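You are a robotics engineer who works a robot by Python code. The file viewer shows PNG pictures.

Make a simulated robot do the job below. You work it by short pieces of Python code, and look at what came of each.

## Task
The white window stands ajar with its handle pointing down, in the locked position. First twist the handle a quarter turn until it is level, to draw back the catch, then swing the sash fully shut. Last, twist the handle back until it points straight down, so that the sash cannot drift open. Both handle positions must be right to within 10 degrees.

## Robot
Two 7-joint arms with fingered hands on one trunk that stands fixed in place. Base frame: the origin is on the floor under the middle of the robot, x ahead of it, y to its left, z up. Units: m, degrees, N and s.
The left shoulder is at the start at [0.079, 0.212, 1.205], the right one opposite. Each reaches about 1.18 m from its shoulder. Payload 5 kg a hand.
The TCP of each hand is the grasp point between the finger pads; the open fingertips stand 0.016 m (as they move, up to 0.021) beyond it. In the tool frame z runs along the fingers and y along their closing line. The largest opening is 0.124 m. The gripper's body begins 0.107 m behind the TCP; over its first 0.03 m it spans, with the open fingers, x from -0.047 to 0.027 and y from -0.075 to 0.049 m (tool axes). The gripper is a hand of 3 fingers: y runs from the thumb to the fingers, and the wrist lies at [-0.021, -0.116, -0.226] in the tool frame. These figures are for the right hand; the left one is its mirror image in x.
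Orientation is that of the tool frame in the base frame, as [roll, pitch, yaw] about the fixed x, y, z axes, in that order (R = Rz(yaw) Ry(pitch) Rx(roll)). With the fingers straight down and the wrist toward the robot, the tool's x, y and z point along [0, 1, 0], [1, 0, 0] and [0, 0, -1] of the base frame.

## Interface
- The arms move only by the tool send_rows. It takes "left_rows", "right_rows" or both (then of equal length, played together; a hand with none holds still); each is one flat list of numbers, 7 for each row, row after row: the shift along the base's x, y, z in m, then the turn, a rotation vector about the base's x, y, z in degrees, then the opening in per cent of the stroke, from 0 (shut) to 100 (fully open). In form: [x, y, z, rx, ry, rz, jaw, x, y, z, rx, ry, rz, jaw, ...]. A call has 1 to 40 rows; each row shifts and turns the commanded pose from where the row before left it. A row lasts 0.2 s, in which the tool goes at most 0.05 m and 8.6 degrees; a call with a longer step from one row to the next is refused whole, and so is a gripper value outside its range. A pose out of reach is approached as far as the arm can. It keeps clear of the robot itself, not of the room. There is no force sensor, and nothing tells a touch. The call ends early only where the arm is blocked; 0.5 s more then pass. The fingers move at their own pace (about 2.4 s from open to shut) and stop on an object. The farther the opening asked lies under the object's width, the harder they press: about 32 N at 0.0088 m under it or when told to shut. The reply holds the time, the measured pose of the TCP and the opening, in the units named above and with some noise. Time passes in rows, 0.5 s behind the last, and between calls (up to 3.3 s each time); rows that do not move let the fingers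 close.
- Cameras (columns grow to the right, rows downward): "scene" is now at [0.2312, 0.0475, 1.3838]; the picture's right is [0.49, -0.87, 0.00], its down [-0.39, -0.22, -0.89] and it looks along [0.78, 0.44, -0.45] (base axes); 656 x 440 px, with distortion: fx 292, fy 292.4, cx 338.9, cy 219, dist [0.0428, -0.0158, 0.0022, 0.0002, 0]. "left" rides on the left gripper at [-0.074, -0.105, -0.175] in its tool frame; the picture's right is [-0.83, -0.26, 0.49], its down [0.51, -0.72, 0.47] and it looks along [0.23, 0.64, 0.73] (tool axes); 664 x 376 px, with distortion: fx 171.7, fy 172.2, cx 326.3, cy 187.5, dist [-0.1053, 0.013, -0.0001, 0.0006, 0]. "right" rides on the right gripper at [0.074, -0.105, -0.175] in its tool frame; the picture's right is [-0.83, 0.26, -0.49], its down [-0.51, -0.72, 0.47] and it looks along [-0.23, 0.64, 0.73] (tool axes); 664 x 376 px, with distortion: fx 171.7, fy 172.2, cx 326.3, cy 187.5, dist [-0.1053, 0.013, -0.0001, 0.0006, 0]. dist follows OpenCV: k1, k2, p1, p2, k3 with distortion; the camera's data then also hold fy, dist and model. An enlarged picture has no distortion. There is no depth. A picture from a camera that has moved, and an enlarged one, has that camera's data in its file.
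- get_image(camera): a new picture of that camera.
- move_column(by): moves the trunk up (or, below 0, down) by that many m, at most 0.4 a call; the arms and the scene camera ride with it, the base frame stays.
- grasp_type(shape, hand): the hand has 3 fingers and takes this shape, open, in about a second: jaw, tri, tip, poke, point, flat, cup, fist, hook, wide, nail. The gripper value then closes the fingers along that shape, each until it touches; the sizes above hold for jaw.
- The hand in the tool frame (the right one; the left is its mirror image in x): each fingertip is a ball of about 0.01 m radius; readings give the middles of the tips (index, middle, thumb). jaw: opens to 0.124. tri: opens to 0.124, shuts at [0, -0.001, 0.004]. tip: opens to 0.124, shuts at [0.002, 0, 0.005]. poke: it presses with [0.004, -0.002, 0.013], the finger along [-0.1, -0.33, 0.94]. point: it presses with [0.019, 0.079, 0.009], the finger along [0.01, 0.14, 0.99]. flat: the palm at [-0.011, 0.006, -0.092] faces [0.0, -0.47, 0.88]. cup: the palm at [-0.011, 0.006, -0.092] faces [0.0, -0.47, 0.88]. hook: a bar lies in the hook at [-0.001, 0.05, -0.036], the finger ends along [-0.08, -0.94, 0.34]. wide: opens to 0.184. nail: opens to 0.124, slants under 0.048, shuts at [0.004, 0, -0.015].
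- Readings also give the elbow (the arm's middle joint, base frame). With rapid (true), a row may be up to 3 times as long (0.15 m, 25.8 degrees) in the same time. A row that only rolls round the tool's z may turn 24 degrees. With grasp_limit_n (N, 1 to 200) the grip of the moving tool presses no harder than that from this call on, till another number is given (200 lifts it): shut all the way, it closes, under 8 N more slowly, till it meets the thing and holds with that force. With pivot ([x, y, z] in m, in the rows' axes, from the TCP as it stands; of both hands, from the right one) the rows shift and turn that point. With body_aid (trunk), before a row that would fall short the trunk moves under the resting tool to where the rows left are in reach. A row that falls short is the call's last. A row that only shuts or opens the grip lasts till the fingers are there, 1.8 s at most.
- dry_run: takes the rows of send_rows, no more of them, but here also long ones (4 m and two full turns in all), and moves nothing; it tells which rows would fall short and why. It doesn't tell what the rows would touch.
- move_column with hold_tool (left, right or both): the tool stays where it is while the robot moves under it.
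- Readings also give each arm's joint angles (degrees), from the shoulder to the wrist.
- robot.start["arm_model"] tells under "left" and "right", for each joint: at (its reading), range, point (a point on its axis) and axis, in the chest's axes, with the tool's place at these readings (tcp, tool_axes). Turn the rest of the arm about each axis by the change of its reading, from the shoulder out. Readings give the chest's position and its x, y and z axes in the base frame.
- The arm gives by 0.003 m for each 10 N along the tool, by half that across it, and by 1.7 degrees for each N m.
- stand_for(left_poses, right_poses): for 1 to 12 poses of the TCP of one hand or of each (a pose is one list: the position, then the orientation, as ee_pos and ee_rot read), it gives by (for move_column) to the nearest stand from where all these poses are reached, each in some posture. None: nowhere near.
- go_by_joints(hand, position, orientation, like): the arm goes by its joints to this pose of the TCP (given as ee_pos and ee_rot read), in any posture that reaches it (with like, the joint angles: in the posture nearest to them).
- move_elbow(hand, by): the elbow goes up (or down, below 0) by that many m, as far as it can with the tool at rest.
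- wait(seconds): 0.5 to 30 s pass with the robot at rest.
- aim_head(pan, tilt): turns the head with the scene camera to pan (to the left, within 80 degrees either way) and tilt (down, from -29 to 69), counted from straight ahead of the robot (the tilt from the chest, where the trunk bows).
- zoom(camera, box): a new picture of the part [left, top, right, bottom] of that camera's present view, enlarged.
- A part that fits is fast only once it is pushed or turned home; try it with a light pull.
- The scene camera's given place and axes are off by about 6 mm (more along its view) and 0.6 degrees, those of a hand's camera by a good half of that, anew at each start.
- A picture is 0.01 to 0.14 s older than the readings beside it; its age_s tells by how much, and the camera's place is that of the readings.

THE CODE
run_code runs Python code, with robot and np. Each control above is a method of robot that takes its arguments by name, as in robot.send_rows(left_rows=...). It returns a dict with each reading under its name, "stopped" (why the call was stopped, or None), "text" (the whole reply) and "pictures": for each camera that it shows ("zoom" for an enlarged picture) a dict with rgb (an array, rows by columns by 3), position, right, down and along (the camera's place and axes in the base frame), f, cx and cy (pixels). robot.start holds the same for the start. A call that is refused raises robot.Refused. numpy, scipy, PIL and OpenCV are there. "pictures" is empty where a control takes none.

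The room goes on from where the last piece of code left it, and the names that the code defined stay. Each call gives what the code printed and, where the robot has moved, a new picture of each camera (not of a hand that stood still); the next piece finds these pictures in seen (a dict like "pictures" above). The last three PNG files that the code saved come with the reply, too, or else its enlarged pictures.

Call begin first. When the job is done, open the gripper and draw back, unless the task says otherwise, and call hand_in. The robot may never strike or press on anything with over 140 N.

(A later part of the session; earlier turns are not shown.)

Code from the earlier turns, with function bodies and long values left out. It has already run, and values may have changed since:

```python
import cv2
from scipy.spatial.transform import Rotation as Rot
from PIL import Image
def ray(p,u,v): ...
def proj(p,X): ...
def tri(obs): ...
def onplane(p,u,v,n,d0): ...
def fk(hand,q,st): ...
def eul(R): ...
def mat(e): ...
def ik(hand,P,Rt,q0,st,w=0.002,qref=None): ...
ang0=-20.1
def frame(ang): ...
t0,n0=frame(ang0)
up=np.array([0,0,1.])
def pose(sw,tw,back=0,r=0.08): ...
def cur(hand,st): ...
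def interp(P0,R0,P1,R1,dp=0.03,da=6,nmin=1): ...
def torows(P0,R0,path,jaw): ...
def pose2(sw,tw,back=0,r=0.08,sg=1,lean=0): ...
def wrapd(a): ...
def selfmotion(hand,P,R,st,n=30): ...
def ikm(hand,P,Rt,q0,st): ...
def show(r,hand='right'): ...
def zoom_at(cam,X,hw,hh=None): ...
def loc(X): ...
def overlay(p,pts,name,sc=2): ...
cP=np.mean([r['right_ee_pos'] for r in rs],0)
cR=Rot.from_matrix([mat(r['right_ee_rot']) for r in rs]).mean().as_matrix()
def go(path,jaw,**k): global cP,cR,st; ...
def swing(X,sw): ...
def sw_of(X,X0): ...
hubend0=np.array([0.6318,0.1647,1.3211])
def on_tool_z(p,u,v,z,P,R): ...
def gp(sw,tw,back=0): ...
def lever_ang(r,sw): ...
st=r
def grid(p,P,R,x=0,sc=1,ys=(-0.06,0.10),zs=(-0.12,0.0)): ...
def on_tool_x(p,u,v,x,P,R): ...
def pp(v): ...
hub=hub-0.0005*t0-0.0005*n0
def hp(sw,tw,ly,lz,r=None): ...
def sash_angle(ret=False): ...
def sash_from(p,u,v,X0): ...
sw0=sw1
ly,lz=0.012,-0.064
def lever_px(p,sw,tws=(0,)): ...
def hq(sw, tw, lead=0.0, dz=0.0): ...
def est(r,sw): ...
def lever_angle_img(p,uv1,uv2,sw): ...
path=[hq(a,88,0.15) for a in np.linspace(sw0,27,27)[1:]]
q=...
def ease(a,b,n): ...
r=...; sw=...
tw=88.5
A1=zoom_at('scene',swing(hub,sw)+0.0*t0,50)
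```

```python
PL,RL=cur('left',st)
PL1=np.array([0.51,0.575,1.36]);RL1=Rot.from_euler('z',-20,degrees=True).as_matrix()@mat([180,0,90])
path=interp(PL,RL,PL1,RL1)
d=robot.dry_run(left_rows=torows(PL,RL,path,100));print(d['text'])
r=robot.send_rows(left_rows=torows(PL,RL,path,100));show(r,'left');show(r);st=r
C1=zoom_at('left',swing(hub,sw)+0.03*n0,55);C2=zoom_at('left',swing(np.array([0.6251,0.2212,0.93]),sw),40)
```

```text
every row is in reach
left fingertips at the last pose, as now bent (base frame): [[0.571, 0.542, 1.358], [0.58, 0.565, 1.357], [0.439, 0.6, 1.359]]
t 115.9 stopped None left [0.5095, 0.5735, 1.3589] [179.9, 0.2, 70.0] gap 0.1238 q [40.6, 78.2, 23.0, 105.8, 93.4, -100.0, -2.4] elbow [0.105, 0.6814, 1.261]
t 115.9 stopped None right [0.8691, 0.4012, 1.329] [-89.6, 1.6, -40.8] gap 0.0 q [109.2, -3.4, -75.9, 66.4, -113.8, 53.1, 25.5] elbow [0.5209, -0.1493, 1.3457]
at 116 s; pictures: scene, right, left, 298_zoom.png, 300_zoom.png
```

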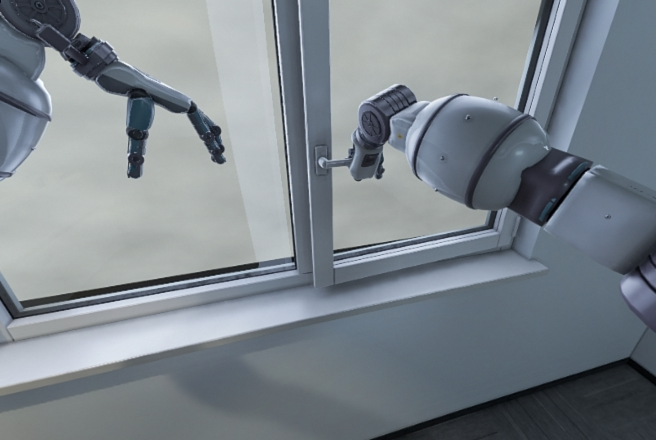

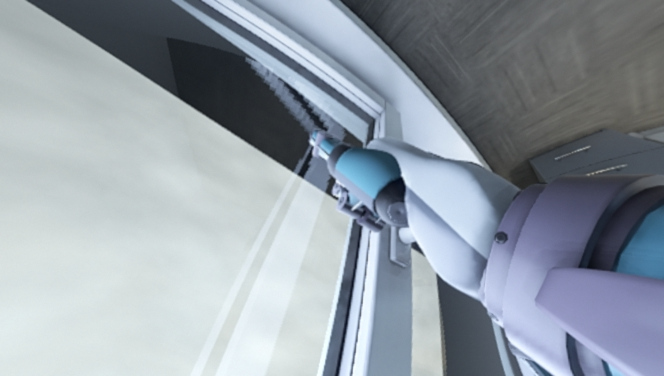

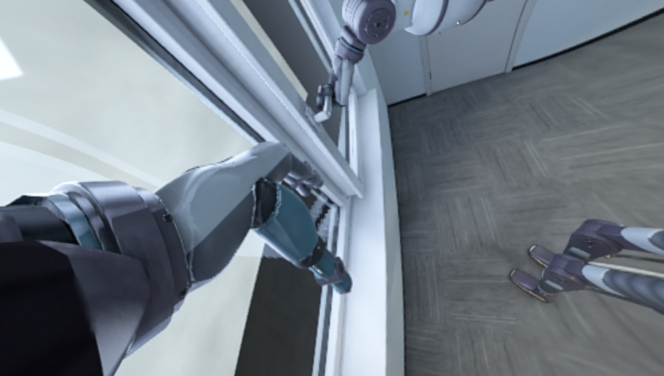

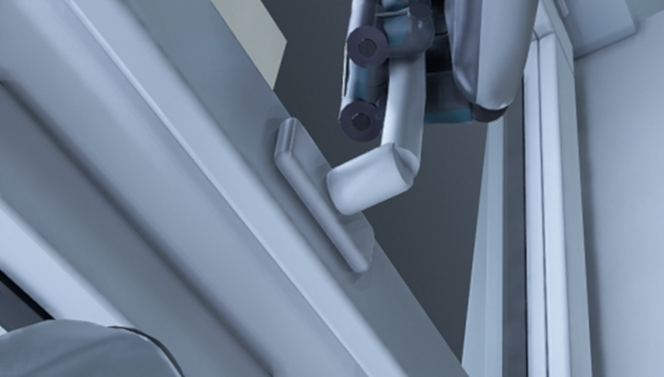

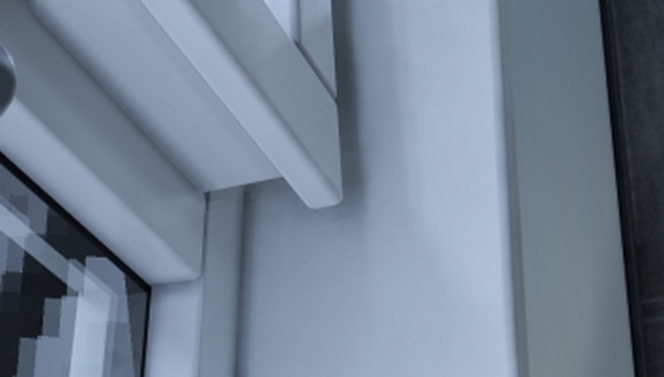

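```python
corner0=np.array([0.6251,0.2212,0.9101])
print('sash now',sash_from(C2,341,203,corner0))
box2=None
def corner_pic():
    return zoom_at('left',swing(np.array([0.6251,0.2212,0.93]),24),30)
pics=[]
for s1 in (22.5,23.5,24.2,24.8,25.3,25.8,26.3,26.8):
    r=go([hq(a,tw,0.1) for a in ease(sw,s1,4)],0);sw=s1
    e=(cur('right',r)[0]-cP)@cR
    print('   sw',s1,'est',est(r,sw))
    C2=corner_pic();pics.append(C2['rgb'])
    if e[2]<-0.004 or np.linalg.norm(e)>0.009 or r['stopped']: break
pp_=pics[-4:]
while len(pp_)<4: pp_.insert(0,np.zeros_like(pics[0]))
Image.fromarray(np.vstack([np.hstack(pp_[:2]),np.hstack(pp_[2:])])).save('seq.png')
C1=zoom_at('left',swing(hub,sw)+0.03*n0,55);Image.fromarray(C1['rgb']).save('c1.png')
```

```text
sash now (np.float64(21.059999999999444), np.float64(4.313359998962095))
t 117.5 stopped None right [0.8811, 0.4144, 1.3295] [-89.4, 1.6, -42.2] gap 0.0 q [115.7, -4.8, -83.0, 62.9, -108.0, 48.6, 28.0] elbow [0.5181, -0.1372, 1.3773]
  err tool mm [-0.1  1.1  3.9] rot deg [ 0.7 -0.4  0.3] tips [[0.0105, -0.0029, -0.0765], [-0.0138, -0.0022, -0.0804], [0.0642, 0.0588, -0.0525]]
   sw 22.5 est [87.9 88.4 88.4  4. ]
t 118.9 stopped None right [0.889, 0.4216, 1.3299] [-89.3, 1.6, -43.2] gap 0.0 q [120.7, -6.3, -86.7, 60.5, -104.2, 46.7, 29.0] elbow [0.5195, -0.1233, 1.3897]
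  err tool mm [0.3 0.7 3.1] rot deg [ 0.8 -0.4  0.3] tips [[0.0105, -0.0029, -0.0765], [-0.0138, -0.0022, -0.0804], [0.0642, 0.0588, -0.0525]]
   sw 23.5 est [88.1 88.4 88.7  3.2]
t 120.2 stopped None right [0.8949, 0.4274, 1.3293] [-89.7, 1.6, -44.1] gap 0.0 q [120.8, -7.9, -86.7, 57.8, -103.8, 47.1, 28.5] elbow [0.5135, -0.1085, 1.3888]
  err tool mm [0.2 1.3 3.3] rot deg [ 0.4 -0.2  0.3] tips [[0.0105, -0.0029, -0.0765], [-0.0138, -0.0022, -0.0804], [0.0642, 0.0588, -0.0525]]
   sw 24.2 est [88.  88.4 88.4  3.4]
t 121.2 stopped None right [0.8996, 0.4316, 1.3288] [-89.9, 1.5, -44.5] gap 0.0 q [120.8, -8.9, -86.8, 56.1, -103.6, 47.2, 28.2] elbow [0.5109, -0.1022, 1.3893]
  err tool mm [0.3 1.8 2.8] rot deg [ 0.2 -0.4  0.2] tips [[0.0105, -0.0029, -0.0765], [-0.0136, -0.0023, -0.0797], [0.0642, 0.0588, -0.0525]]
   sw 24.8 est [87.9 88.5 88.8  2.8]
t 122.2 stopped None right [0.9004, 0.4313, 1.3292] [-89.6, 1.5, -44.9] gap 0.0 q [120.8, -9.2, -87.1, 55.6, -104.0, 47.0, 28.8] elbow [0.5148, -0.1003, 1.3895]
  err tool mm [ 0.8  1.4 -2.6] rot deg [ 0.5 -0.5  0.2] tips [[0.0105, -0.0029, -0.0765], [-0.0136, -0.0023, -0.0797], [0.0642, 0.0588, -0.0525]]
   sw 25.3 est [87.9 88.5 89.4 -2.5]
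t 123.2 stopped None right [0.8998, 0.4308, 1.3281] [-90.0, 1.5, -45.7] gap 0.0 q [120.9, -9.9, -87.2, 54.7, -103.9, 47.4, 28.9] elbow [0.5086, -0.0954, 1.3909]
  err tool mm [ 0.6  2.5 -9.1] rot deg [ 0.1 -0.2  0.2] tips [[0.0109, -0.0027, -0.0782], [-0.0136, -0.0023, -0.0797], [0.0642, 0.0588, -0.0525]]
   sw 25.8 est [87.5 88.5 88.9 -9.1]
at 123 s; pictures: scene, right, left, seq.png, c1.png
```

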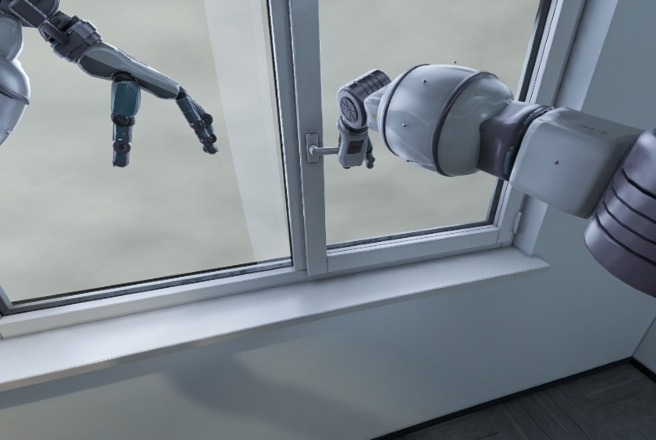

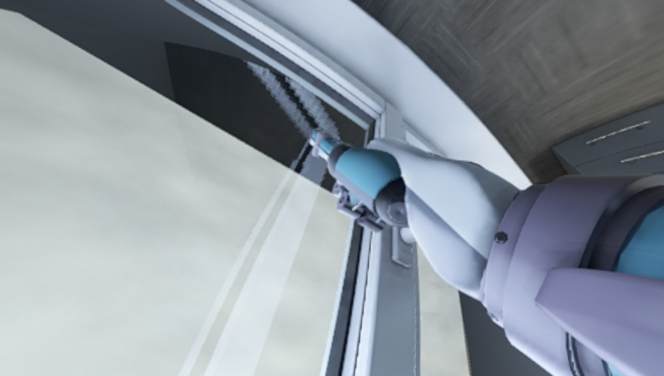

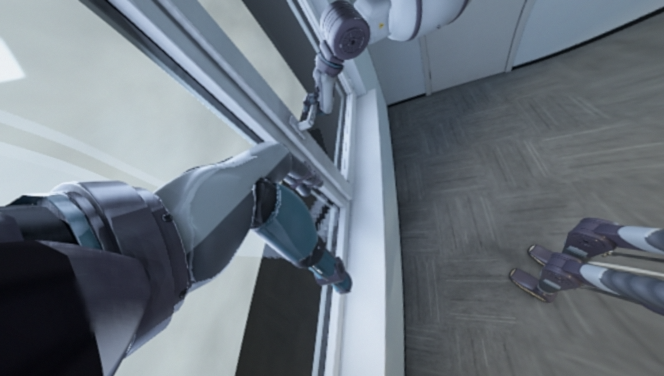

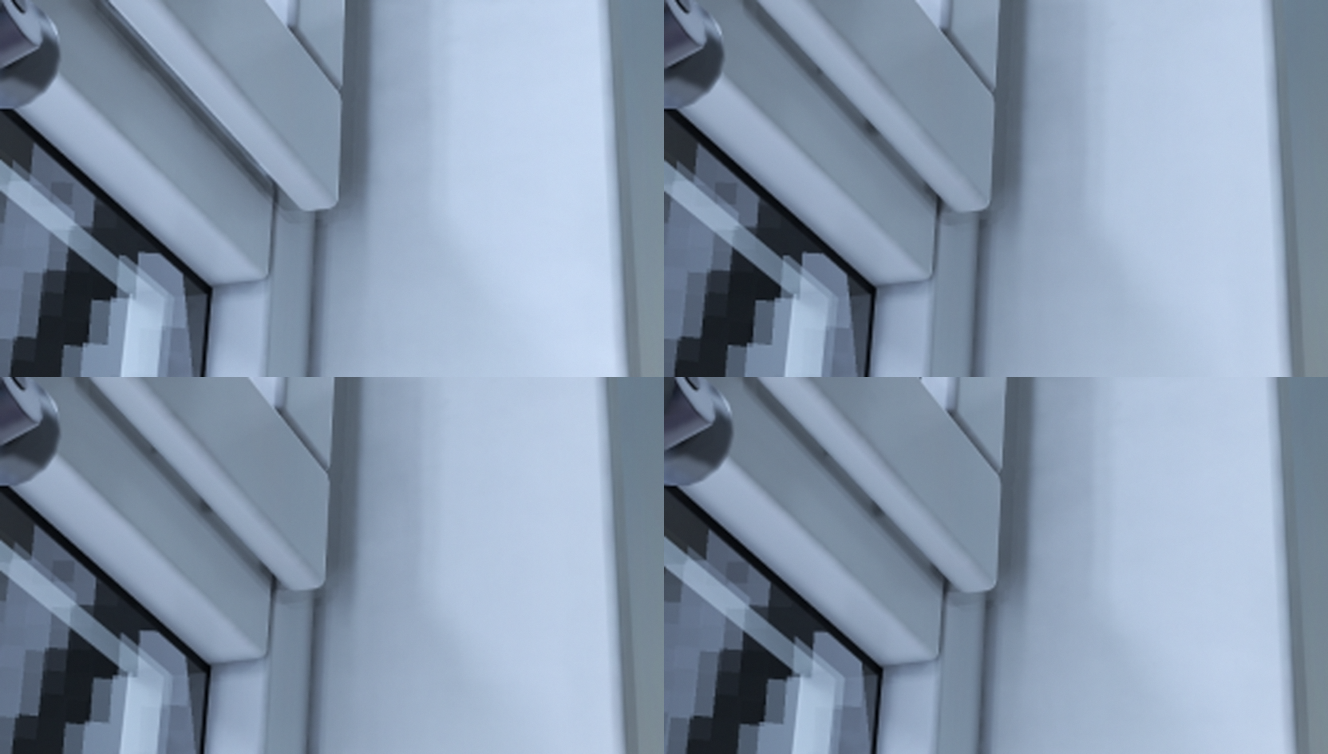

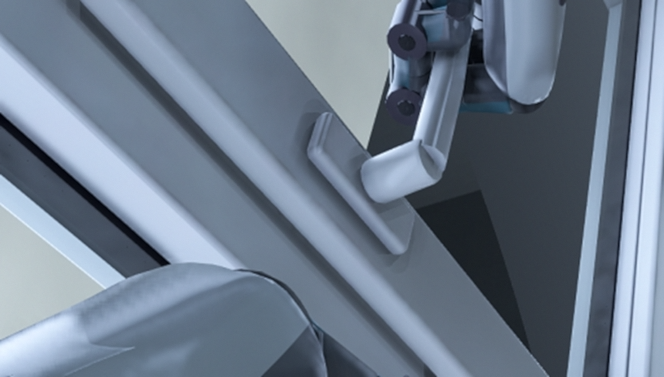

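```python
sw=25.0;dz=0.004
r=go(interp(cP,cR,*hq(sw,88,0,dz),nmin=3),0)
r=go([hq(sw,88,l,dz) for l in (-0.3,-0.6)],0);tw=88
path=[hq(sw,t,-1,dz) for t in np.linspace(88,0,36)[1:]]
print(robot.dry_run(right_rows=torows(cP,cR,path,0))['text'])
for t1 in (78,65,50,36):
    r=go([hq(sw,t,-0.85,dz) for t in np.linspace(tw,t1,int((tw-t1)/2.5)+1)[1:]],0);tw=t1
    e=(cur('right',r)[0]-cP)@cR
    print('   cmd',t1,'est',est(r,sw),r['chest position'])
    if np.linalg.norm(e)>0.015 or r['stopped']: break
A1=zoom_at('scene',swing(hub,sw)-0.03*up,50);C1=zoom_at('left',swing(hub,sw)+0.02*n0-0.03*up,45);C2=corner_pic()
```

```text
t 124.1 stopped None right [0.8994, 0.4309, 1.3279] [-90.1, 1.9, -45.3] gap 0.0 q [120.7, -9.6, -86.8, 54.9, -103.5, 47.4, 28.4] elbow [0.5127, -0.0951, 1.385]
  err tool mm [ 0.5  1.  -4.2] rot deg [-0.1  0.2 -0.1] tips [[0.0109, -0.0027, -0.0782], [-0.0136, -0.0023, -0.0797], [0.0642, 0.0588, -0.0525]]
t 124.9 stopped None right [0.8993, 0.4309, 1.3277] [-90.1, 2.4, -45.2] gap 0.0 q [120.4, -9.6, -86.4, 54.6, -103.1, 47.4, 28.0] elbow [0.5122, -0.0927, 1.383]
  err tool mm [ 0.3 -4.3 -4.2] rot deg [-1.   0.1 -0.8] tips [[0.0103, -0.0041, -0.0784], [-0.0136, -0.0023, -0.0797], [0.0648, 0.0574, -0.0524]]
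every row is in reach
right fingertips at the last pose, as now bent (base frame): [[0.787, 0.439, 1.22], [0.786, 0.438, 1.245], [0.762, 0.504, 1.168]]
t 126.1 stopped None right [0.9013, 0.4303, 1.3211] [-92.5, 11.6, -45.6] gap 0.0 q [118.2, -10.2, -82.0, 51.0, -96.5, 49.0, 25.4] elbow [0.5125, -0.0902, 1.3719]
  err tool mm [ -0.1 -15.6  -2.9] rot deg [-3.7  0.5 -2.1] tips [[0.0104, -0.0073, -0.0792], [-0.0136, -0.0023, -0.0797], [0.0648, 0.0574, -0.0524]]
   cmd 78 est [84.9 78.4 88.5  0.3] [0.0322, -0.0014, 1.3124]
at 126 s; pictures: scene, right, 328_zoom.png, 330_zoom.png, 332_zoom.png
```

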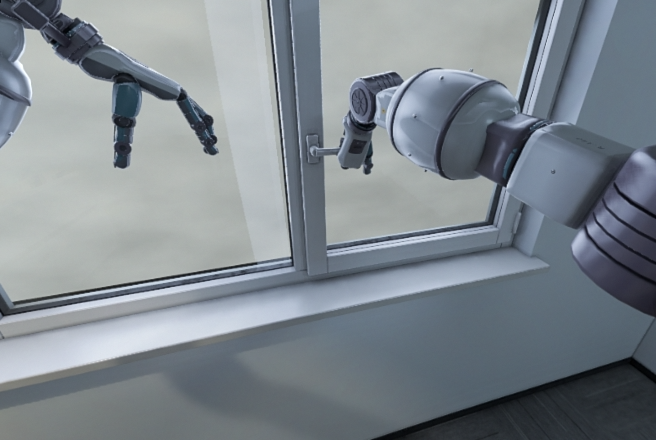

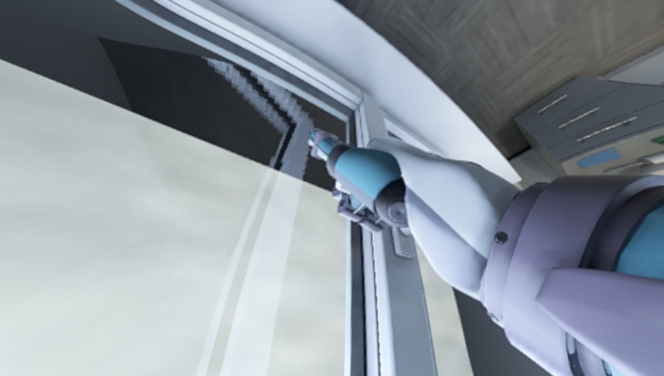

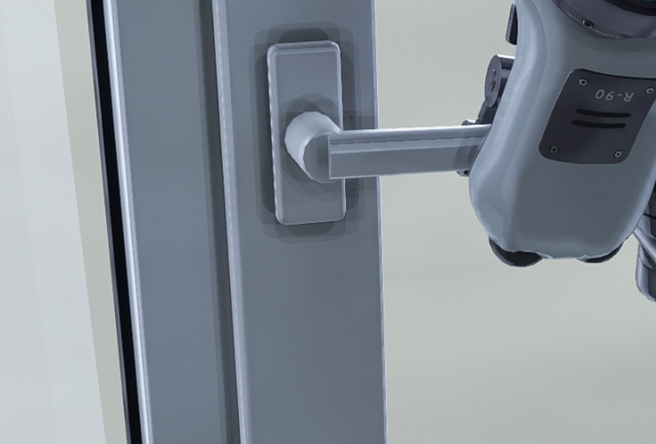

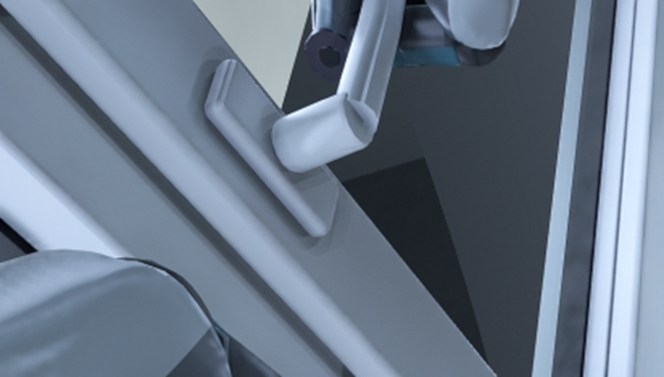

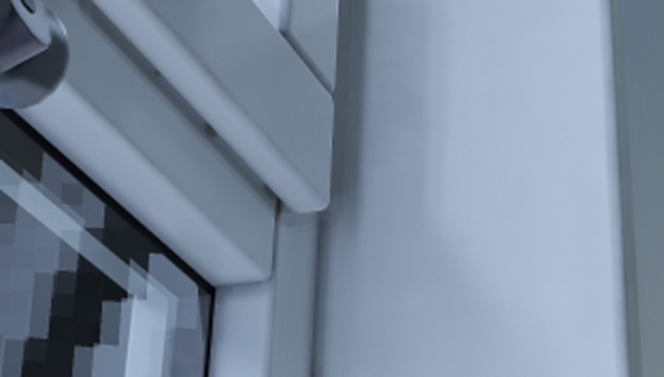

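```python
print('lever',lever_angle_img(A1,(331,154.5),(470,148.5),sw))
print('plate vertical',lever_angle_img(A1,(268,50),(277,218),sw)  )
print(st['text'])
Image.fromarray(cv2.resize(A1['rgb'][20:260,240:560],None,fx=3,fy=3,interpolation=cv2.INTER_CUBIC)).save('a1.png')
```

```text
lever 88.62241389393962
plate vertical 0.2711450592889296
time: 126.1
left_ee_pos: [0.5052, 0.5702, 1.3613]
left_ee_rot: [179.9, 0.0, 70.0]
left_finger_gap: 0.1238
left_shape: jaw
left_fingertips: [[-0.0093, 0.0706, 0.0042], [0.0161, 0.0726, 0.0049], [0.0004, -0.072, 0.0019]]
left_joint angles: [43.1, 80.9, 23.5, 105.3, 96.0, -99.7, -2.0]
left_elbow: [0.108, 0.686, 1.264]
right_ee_pos: [0.9013, 0.4303, 1.3211]
right_ee_rot: [-92.5, 11.6, -45.6]
right_finger_gap: 0.0
right_shape: hook
right_fingertips: [[0.0104, -0.0073, -0.0792], [-0.0136, -0.0023, -0.0797], [0.0648, 0.0574, -0.0524]]
right_joint angles: [118.2, -10.2, -82.0, 51.0, -96.5, 49.0, 25.4]
right_elbow: [0.5125, -0.0902, 1.3719]
right joints allow a turn about the tool's z of: [160.0, -120.0]
trunk travel left (down, up): [-0.492, 0.071]
chest position: [0.0322, -0.0014, 1.3124]
chest axes: [[0.9363, 0.0007, -0.3513], [0.0, 1.0, 0.0017], [0.3513, -0.0016, 0.9363]]
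head pan, tilt: [29.3, 26.6]
at 126 s; pictures: a1.png
```

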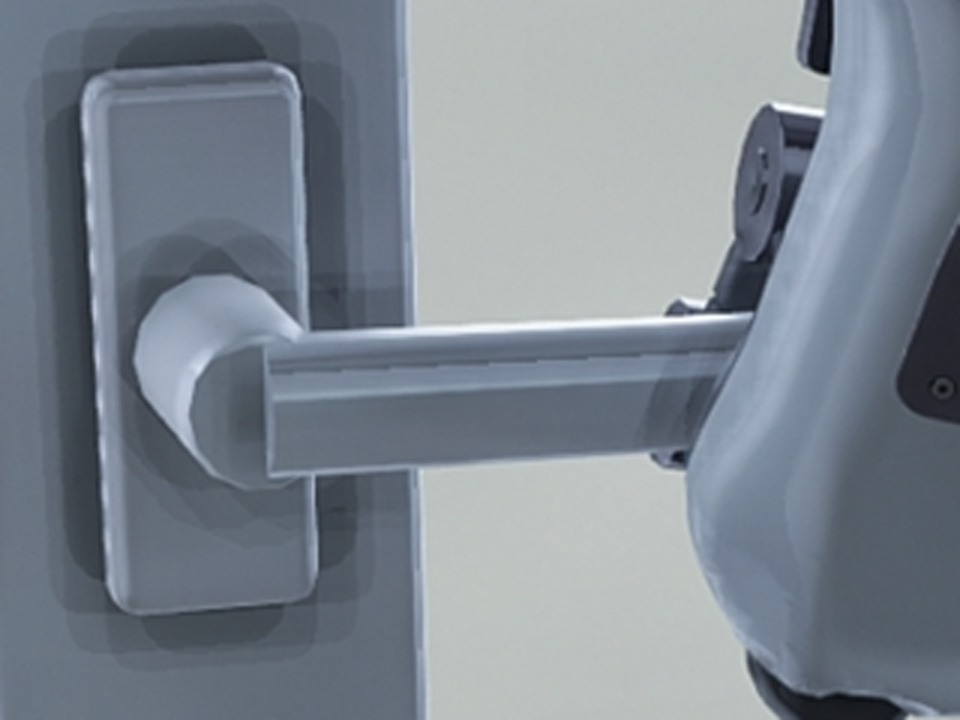

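```python
def hq2(sw,tw,lead,dz):
    # lead in mm along the tool's -y; the hand is kept aligned with the lever
    P,R=hp(sw,tw,ly,lz)
    P=P+R@np.array([0,-0.001*lead,dz])
    R=R@Rot.from_rotvec(np.radians([-0.17*lead,0,-0.1*lead])).as_matrix()
    return P,R
tw=85
for t1 in (83,80,76,71,65):
    path=[hq2(sw,t,-17,dz) for t in np.linspace(tw,t1,4)[1:]]
    r=go(path,0);tw=t1
    e=(cur('right',r)[0]-cP)@cR
    print('   cmd',t1,'est',est(r,sw))
    if np.linalg.norm(e)>0.022 or r['stopped']: break
A1=zoom_at('scene',swing(hub,sw)-0.03*up,50);C2=corner_pic()
```

```text
t 126.8 stopped None right [0.9008, 0.4309, 1.3237] [-91.0, 8.1, -45.2] gap 0.0 q [118.8, -9.9, -83.8, 52.5, -99.4, 47.7, 26.5] elbow [0.5143, -0.0922, 1.3758]
  err tool mm [  0.1 -19.8  -2.2] rot deg [-3.9  0.1 -0.6] tips [[0.0104, -0.0073, -0.0792], [-0.0146, -0.0032, -0.0803], [0.0654, 0.0582, -0.052]]
   cmd 83 est [85.4 81.9 88.5  0.6]
t 127.7 stopped None right [0.9009, 0.4296, 1.3192] [-91.4, 10.7, -44.9] gap 0.0 q [118.0, -9.9, -82.7, 52.0, -97.7, 47.8, 25.8] elbow [0.5143, -0.0962, 1.3695]
  err tool mm [  1.  -20.2  -3. ] rot deg [-4.3 -0.2 -1. ] tips [[0.0104, -0.0073, -0.0792], [-0.0146, -0.0032, -0.0803], [0.0649, 0.0578, -0.052]]
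   cmd 80 est [82.9 79.3 89.8 -0.3]
t 128.7 stopped None right [0.8997, 0.4302, 1.3146] [-91.4, 14.4, -45.1] gap 0.0 q [116.9, -9.3, -81.4, 52.4, -96.4, 47.3, 26.4] elbow [0.5145, -0.0988, 1.364]
  err tool mm [ -0.5 -21.6  -3.4] rot deg [-4.3  0.  -1.3] tips [[0.0104, -0.0073, -0.0792], [-0.0146, -0.0032, -0.0803], [0.0649, 0.0578, -0.052]]
   cmd 76 est [79.9 75.6 88.3 -0.7]
t 129.6 stopped None right [0.9, 0.4301, 1.3053] [-91.8, 19.6, -45.3] gap 0.0 q [115.4, -9.1, -79.6, 52.0, -94.2, 46.8, 26.9] elbow [0.5182, -0.1013, 1.3521]
  err tool mm [  1.1 -20.6  -3.3] rot deg [-4.6  0.2 -1.1] tips [[0.0104, -0.0073, -0.0792], [-0.0146, -0.0032, -0.0803], [0.0649, 0.0578, -0.052]]
   cmd 71 est [74.4 70.4 89.5 -0.6]
t 130.7 stopped None right [0.8988, 0.4315, 1.2976] [-91.7, 25.6, -45.3] gap 0.0 q [113.2, -8.9, -77.3, 51.7, -91.6, 45.8, 26.7] elbow [0.5205, -0.1015, 1.3342]
  err tool mm [  0.5 -22.1  -3.1] rot deg [-4.5  0.2 -1.1] tips [[0.0104, -0.0073, -0.0792], [-0.0146, -0.0032, -0.0803], [0.0649, 0.0578, -0.052]]
   cmd 65 est [69.3 64.4 89.1 -0.5]
at 131 s; pictures: scene, right, 340_zoom.png, 342_zoom.png
```

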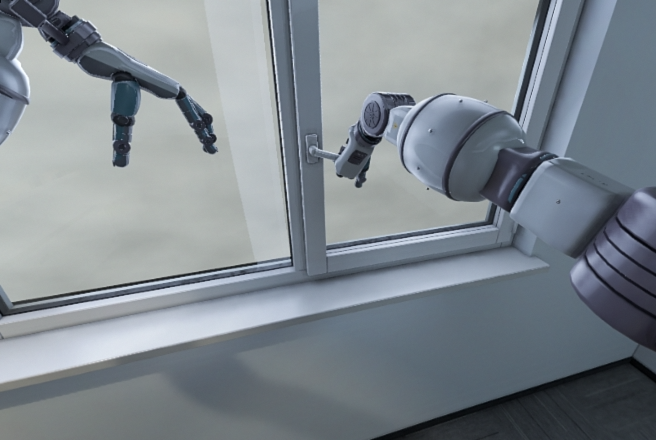

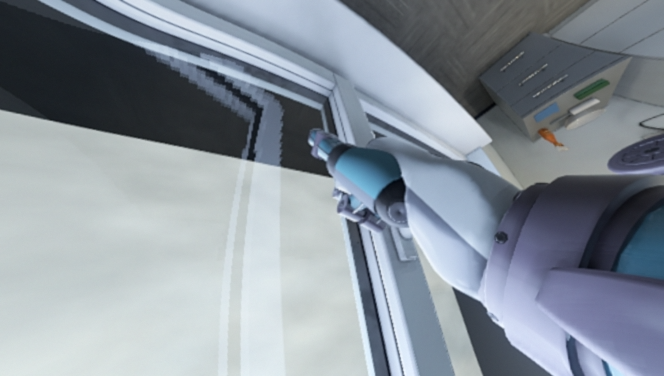

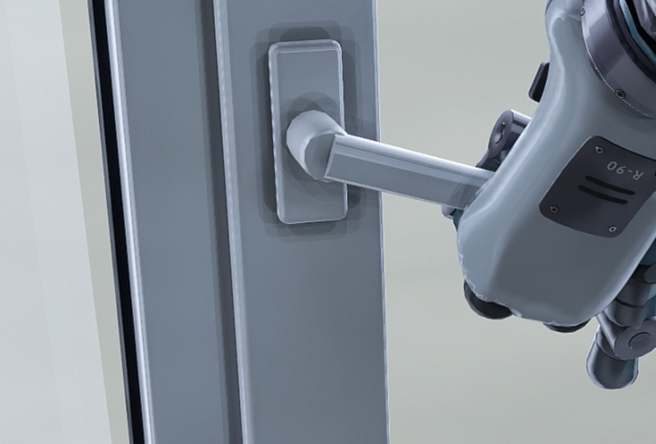

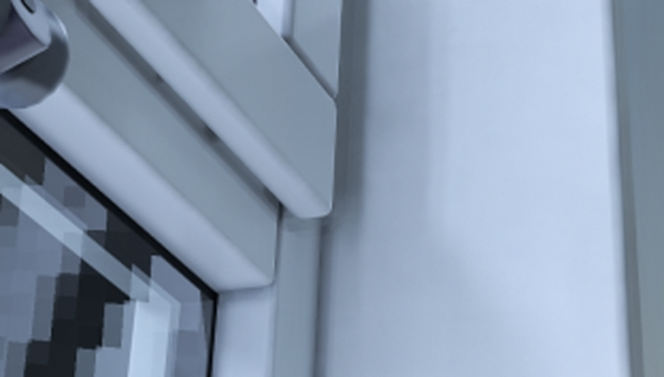

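```python
print('lever',lever_angle_img(A1,(332,157),(465,189),sw))
for t1 in (57,49,41,33):
    path=[hq2(sw,t,-17,dz) for t in np.linspace(tw,t1,5)[1:]]
    r=go(path,0);tw=t1
    e=(cur('right',r)[0]-cP)@cR
    print('   cmd',t1,'est',est(r,sw))
    if np.linalg.norm(e)>0.025 or r['stopped']: break
A1=zoom_at('scene',swing(hub,sw)-0.03*up,50);C1=zoom_at('left',swing(hub,sw)+0.0*n0-0.04*up,40);A2=zoom_at('right',swing(hub,sw)-0.06*up,90)
```

```text
lever 72.86247685110766
t 132.4 stopped None right [0.8959, 0.4354, 1.2852] [-91.6, 34.1, -45.5] gap 0.0 q [116.4, -7.3, -82.3, 53.0, -80.0, 40.2, 28.2] elbow [0.5253, -0.1152, 1.3345]
  err tool mm [  0.1 -21.3  -2.4] rot deg [-4.3  0.4 -0.6] tips [[0.011, -0.0071, -0.0788], [-0.0146, -0.0032, -0.0803], [0.0649, 0.0578, -0.052]]
   cmd 57 est [60.7 55.9 88.3  0.3]
t 133.9 stopped None right [0.8925, 0.4396, 1.2716] [-91.2, 42.0, -45.4] gap 0.0 q [117.2, -6.4, -82.1, 54.3, -74.5, 37.5, 29.8] elbow [0.5322, -0.1235, 1.3129]
  err tool mm [  1.9 -19.7  -1.9] rot deg [-3.9  0.3 -0.7] tips [[0.011, -0.0071, -0.0788], [-0.0147, -0.0026, -0.0815], [0.0649, 0.0578, -0.052]]
   cmd 49 est [51.3 48.  90.1  0.9]
t 135.4 stopped None right [0.8872, 0.4441, 1.2614] [-91.1, 50.2, -45.6] gap 0.0 q [117.0, -5.7, -81.1, 55.4, -69.4, 34.8, 31.1] elbow [0.5377, -0.1307, 1.2934]
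  err tool mm [  2.1 -20.3  -2.5] rot deg [-3.6  0.4 -0.5] tips [[0.011, -0.0071, -0.0788], [-0.0147, -0.0026, -0.0815], [0.0649, 0.0578, -0.052]]
   cmd 41 est [43.4 39.8 90.2  0.4]
t 136.6 stopped None right [0.8818, 0.4502, 1.2548] [-92.0, 57.7, -46.0] gap 0.0 q [114.0, -5.9, -77.8, 55.2, -66.7, 34.4, 31.0] elbow [0.5359, -0.1277, 1.2698]
  err tool mm [  0.2 -22.2  -1.9] rot deg [-4.1  0.5 -1. ] tips [[0.011, -0.0071, -0.0788], [-0.0147, -0.0026, -0.0815], [0.0649, 0.0578, -0.052]]
   cmd 33 est [37.2 32.3 88.4  0.7]
at 137 s; pictures: scene, right, left, 349_zoom.png, 351_zoom.png, 353_zoom.png
```

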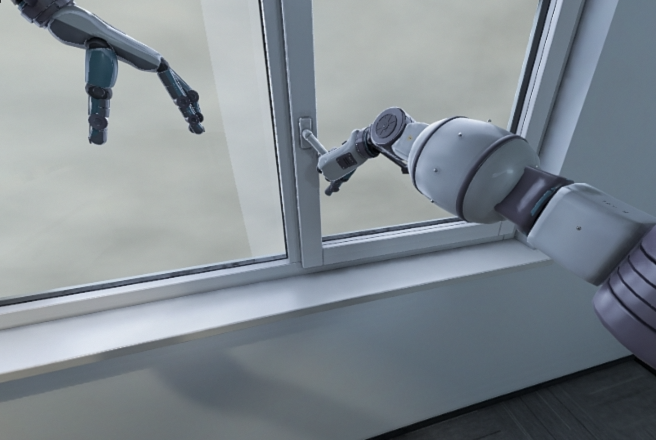

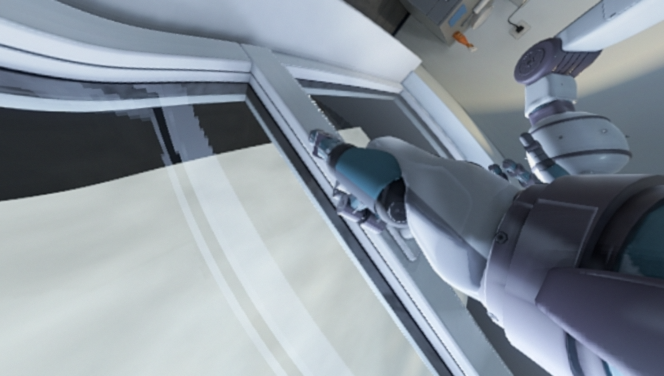

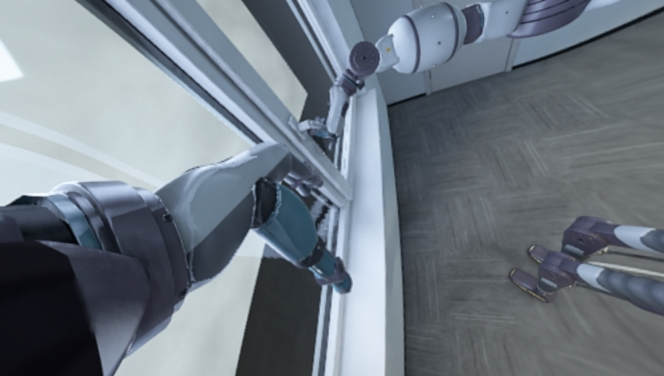

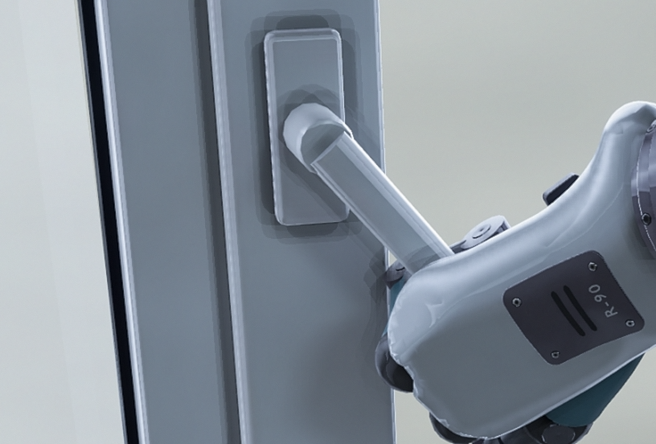

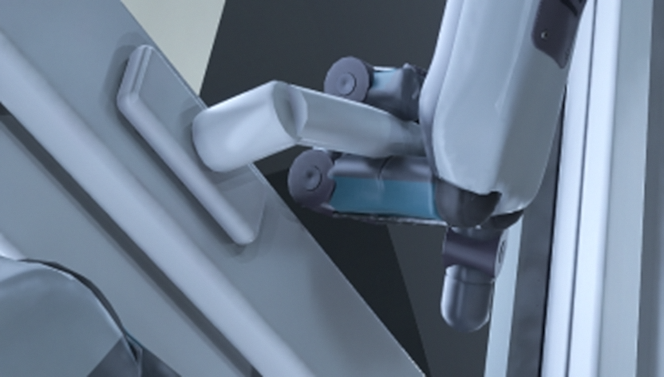

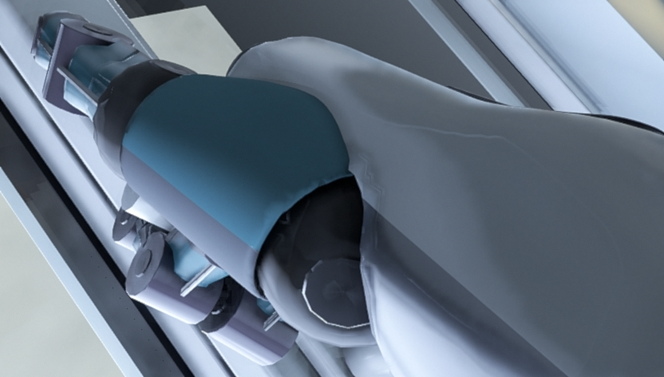

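```python
print('lever',lever_angle_img(A1,(328,149),(428,262),sw))
P,R=cur('right',st)
X,e=tri([(A1,324,144),(C1,292,112)]);print('hubend',X,e,sw_of(X,hubend0),'tool',(X-P)@R)
ts,ns=frame(ang0-sw)
Xp,e=tri([(A1,273,35),(C1,122,103)]);print('plate top-left front',Xp,e,(Xp-X)@ns)
Xk,e=tri([(A1,396,272),(C1,313,178)]);print('PIP cap',Xk,e,'n rel hub end',(Xk-X)@ns,'tool',(Xk-P)@R)
Xd,e=tri([(A1,482,229),(C1,346,80)]);print('DIP cap',Xd,e,'n rel hub end',(Xd-X)@ns,'tool',(Xd-P)@R)
```

```text
lever 39.41399244261419
hubend [0.7821 0.4446 1.3196] [0.0003 0.0003] (np.float64(24.53767093948016), np.float64(0.004855085118681934), np.float64(-0.0015240711076751623)) tool [-0.0896  0.0231 -0.0748]
plate top-left front [0.805  0.481  1.3511] [0.0004 0.0004] 0.04184522888638719
PIP cap [0.8271 0.4436 1.2668] [0.0029 0.0029] n rel hub end 0.03110635540233429 tool [-0.0279  0.0233 -0.0432]
DIP cap [0.8334 0.4101 1.2836] [0.0006 0.0006] n rel hub end 0.011959410840313479 tool [-0.0269 -0.0092 -0.063 ]
at 137 s; pictures: none, as the robot has not moved
```

```python
for t1 in (27,21,15,10,5,1):
    path=[hq2(sw,t,-17,dz) for t in np.linspace(tw,t1,4)[1:]]
    r=go(path,0);tw=t1
    e=(cur('right',r)[0]-cP)@cR
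    print('   cmd',t1,'est',est(r,sw))
    if np.linalg.norm(e)>0.026 or r['stopped']: break
A1=zoom_at('scene',swing(hub,sw)-0.04*up,50);C1=zoom_at('left',swing(hub,sw)+0.0*n0-0.04*up,40);C2=corner_pic()
```

```text
t 138.0 stopped None right [0.8762, 0.4553, 1.2489] [-92.4, 64.1, -46.8] gap 0.0 q [114.0, -5.5, -77.5, 56.4, -62.8, 31.7, 32.5] elbow [0.5414, -0.1289, 1.2531]
  err tool mm [ -0.3 -22.   -2.3] rot deg [-3.8  0.8 -0.6] tips [[0.011, -0.0071, -0.0788], [-0.0147, -0.0026, -0.0815], [0.0649, 0.0578, -0.052]]
   cmd 27 est [30.8 25.9 87.5  0.4]
t 140.4 stopped None right [0.8705, 0.461, 1.2425] [-92.5, 70.0, -47.1] gap 0.0 q [113.7, -5.3, -76.6, 57.5, -59.5, 29.5, 33.6] elbow [0.547, -0.1351, 1.2374]
  err tool mm [  0.6 -21.4  -2.3] rot deg [-3.5  0.7 -0.7] tips [[0.011, -0.0071, -0.0788], [-0.0147, -0.0026, -0.0815], [0.0649, 0.0578, -0.052]]
   cmd 21 est [24.2 20.  88.4  0.5]
t 142.7 stopped None right [0.8651, 0.4676, 1.2375] [-94.0, 76.2, -48.6] gap 0.0 q [113.1, -5.4, -74.7, 58.5, -57.6, 27.9, 35.3] elbow [0.5438, -0.1335, 1.2124]
  err tool mm [  1.1 -21.1  -1.5] rot deg [-3.5  0.9 -0.5] tips [[0.011, -0.0071, -0.0788], [-0.0147, -0.0026, -0.0815], [0.0649, 0.0578, -0.052]]
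   cmd 15 est [18.  13.8 88.6  1.3]
t 143.6 stopped None right [0.8607, 0.4709, 1.2347] [-95.3, 80.8, -50.0] gap 0.0 q [111.1, -5.6, -72.9, 59.0, -56.5, 26.8, 35.8] elbow [0.5428, -0.1314, 1.2006]
  err tool mm [  1.1 -23.   -2.2] rot deg [-3.3  0.8 -0.9] tips [[0.011, -0.0071, -0.0788], [-0.0147, -0.0026, -0.0815], [0.0649, 0.0578, -0.052]]
   cmd 10 est [14.1  9.2 89.   0.6]
t 144.6 stopped None right [0.8548, 0.4771, 1.2316] [-100.6, 86.1, -55.4] gap 0.0 q [108.8, -6.1, -70.8, 59.7, -55.4, 25.2, 36.5] elbow [0.5425, -0.126, 1.1795]
  err tool mm [  1.6 -22.   -2. ] rot deg [-3.2  0.7 -0.6] tips [[0.011, -0.0071, -0.0788], [-0.0147, -0.0026, -0.0815], [0.0649, 0.0578, -0.052]]
   cmd 5 est [ 8.3  3.8 89.3  0.8]
t 145.4 stopped None right [0.8509, 0.4814, 1.2317] [178.9, 89.2, -135.9] gap 0.0 q [107.0, -6.6, -69.0, 60.0, -54.5, 24.4, 36.7] elbow [0.5378, -0.1213, 1.1681]
  err tool mm [ -0.  -22.4  -1.8] rot deg [-3.2  0.8 -0.7] tips [[0.011, -0.0071, -0.0788], [-0.0147, -0.0026, -0.0815], [0.0654, 0.0577, -0.0531]]
   cmd 1 est [ 4.7 -0.  87.7  1.1]
at 145 s; pictures: scene, right, 362_zoom.png, 364_zoom.png, 366_zoom.png
```

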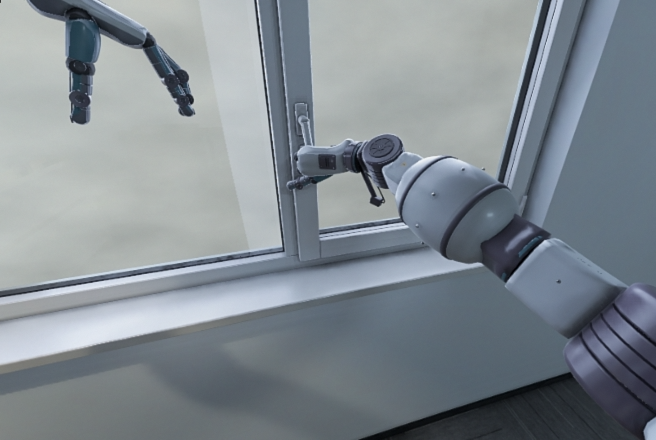

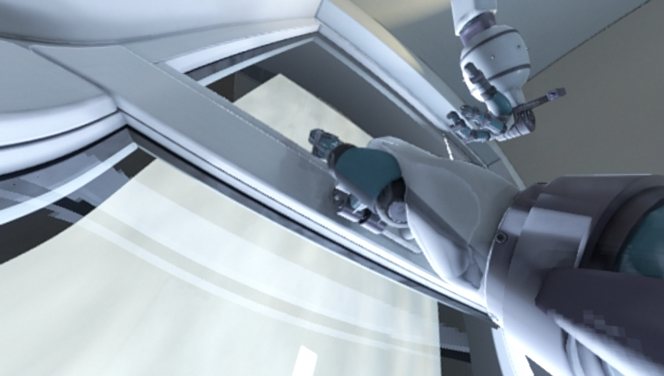

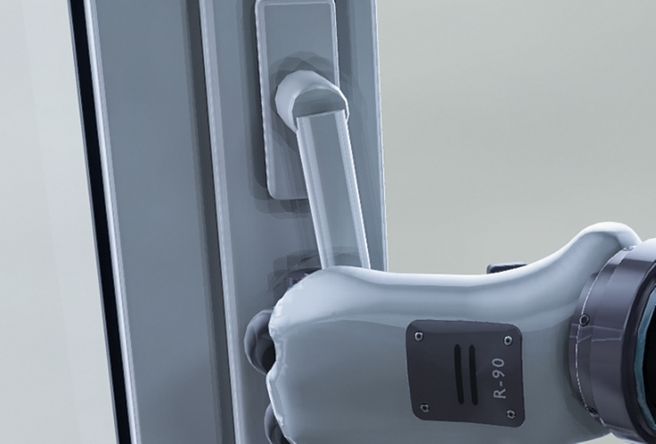

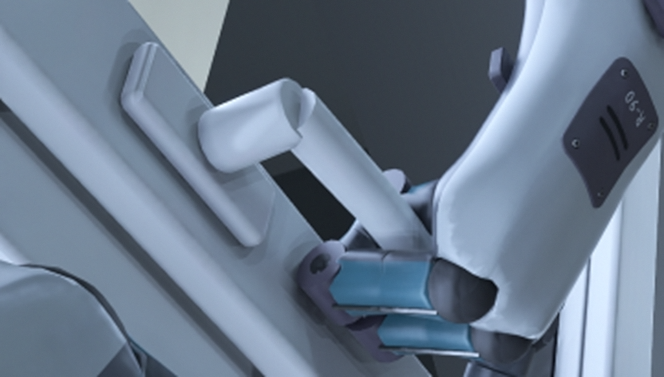

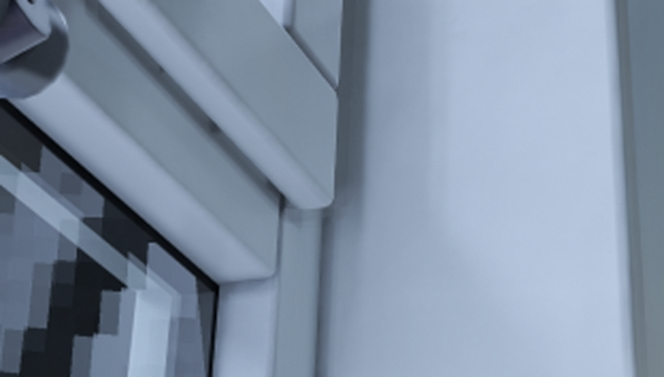

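```python
la=lever_angle_img(A1,(321,117),(343,262),sw);print('lever',la)
tgt=tw-la+0.3
for t1 in np.linspace(tw,tgt,3)[1:]:
    path=[hq2(sw,t,-17,dz) for t in np.linspace(tw,t1,4)[1:]]
    r=go(path,0);tw=t1
    e=(cur('right',r)[0]-cP)@cR
    print('   cmd',t1,'est',est(r,sw))
    if np.linalg.norm(e)>0.0255 or r['stopped']: break
A1=zoom_at('scene',swing(hub,sw)-0.04*up,50)
```

```text
lever 5.799209888641795
t 146.5 stopped None right [0.8482, 0.4855, 1.2305] [106.8, 86.8, 152.0] gap 0.0 q [105.7, -7.0, -67.8, 60.3, -53.9, 23.6, 37.1] elbow [0.5358, -0.1232, 1.1585]
  err tool mm [  0.4 -21.8  -0.8] rot deg [-3.2  1.  -0.4] tips [[0.011, -0.0071, -0.0788], [-0.0147, -0.0026, -0.0815], [0.0654, 0.0577, -0.0531]]
   cmd -1.7496049443208976 est [ 1.6 -3.1 87.9  2.1]
t 147.4 stopped None right [0.8445, 0.4877, 1.2301] [97.6, 84.4, 142.6] gap 0.0 q [104.5, -7.2, -66.8, 60.8, -53.6, 22.6, 37.5] elbow [0.5337, -0.1163, 1.1505]
  err tool mm [  0.2 -22.   -1.9] rot deg [-2.9  0.8 -0.7] tips [[0.011, -0.0071, -0.0788], [-0.0147, -0.0026, -0.0815], [0.0654, 0.0577, -0.0531]]
   cmd -4.499209888641795 est [-1.3 -5.5 87.9  1. ]
at 147 s; pictures: scene, right, 371_zoom.png
```

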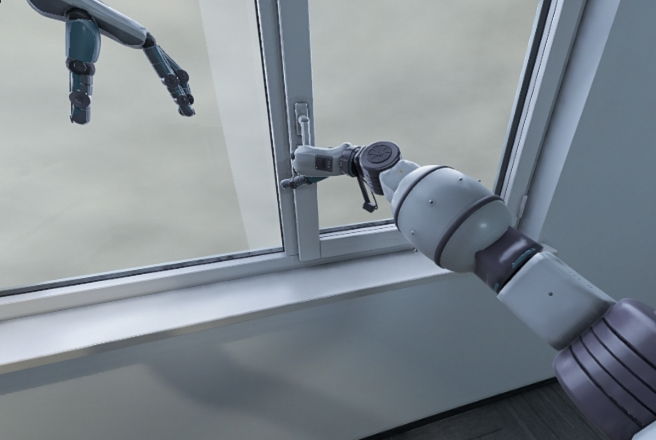

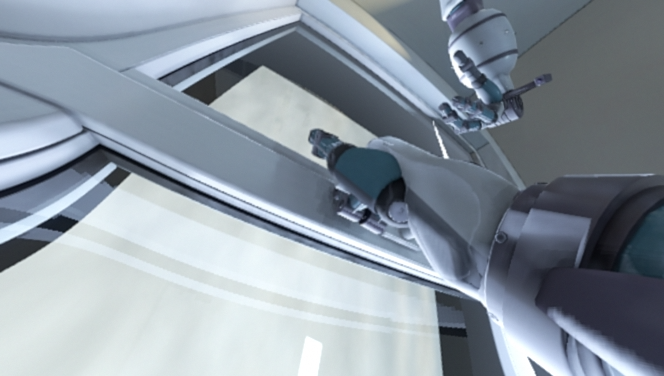

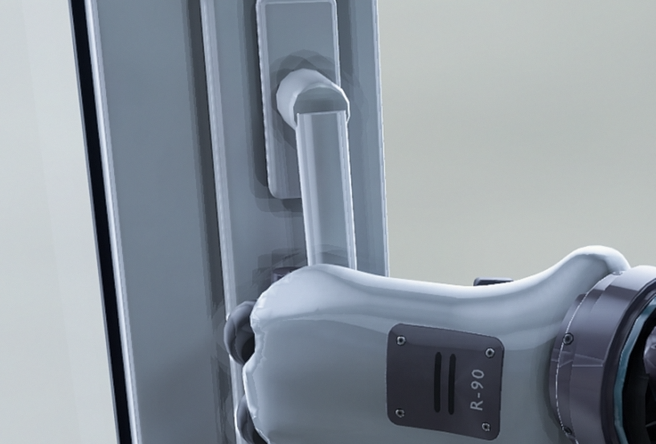

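```python
print('lever',lever_angle_img(A1,(321.5,113),(332,260),sw))
r=go(interp(cP,cR,*hq2(sw,-0.5,-3,0.0),nmin=6)+[hq2(sw,-0.5,-3,0.0)],0);tw=-0.5
print(est(r,sw))
Ca=corner_pic()
r=go([hq2(sw,-0.5,-3,d) for d in (-0.003,-0.006,-0.009,-0.012,-0.012)],0)
print(est(r,sw))
Cb=corner_pic();C1=zoom_at('left',swing(hub,sw)+0.0*n0-0.04*up,40)
Image.fromarray(np.hstack([Ca['rgb'],Cb['rgb']])).save('cmp.png');Image.fromarray(C1['rgb']).save('c1.png')
```

```text
lever 1.049943864210571
t 149.0 stopped None right [0.8449, 0.4873, 1.2318] [144.6, 88.7, -170.4] gap 0.0 q [106.8, -6.4, -69.4, 60.7, -54.0, 23.3, 37.4] elbow [0.5387, -0.1244, 1.1642]
  err tool mm [ 0.1 -2.2  1.1] rot deg [-0.6  1.1 -0.1] tips [[0.0107, -0.0044, -0.0787], [-0.0147, -0.0026, -0.0815], [0.0637, 0.0584, -0.0533]]
[-1.  -0.8 86.9  1. ]
t 150.1 stopped None right [0.8438, 0.4833, 1.23] [147.4, 88.6, -168.1] gap 0.0 q [107.5, -5.4, -70.6, 62.4, -54.5, 22.0, 39.2] elbow [0.5368, -0.136, 1.17]
  err tool mm [ 1.9 -4.2  9.5] rot deg [-0.1  1.2 -0. ] tips [[0.0109, -0.0053, -0.0766], [-0.0142, -0.003, -0.0809], [0.063, 0.0599, -0.0519]]
[ 0.  -0.8 88.5 -2.5]
at 150 s; pictures: scene, right, left, cmp.png, c1.png
```

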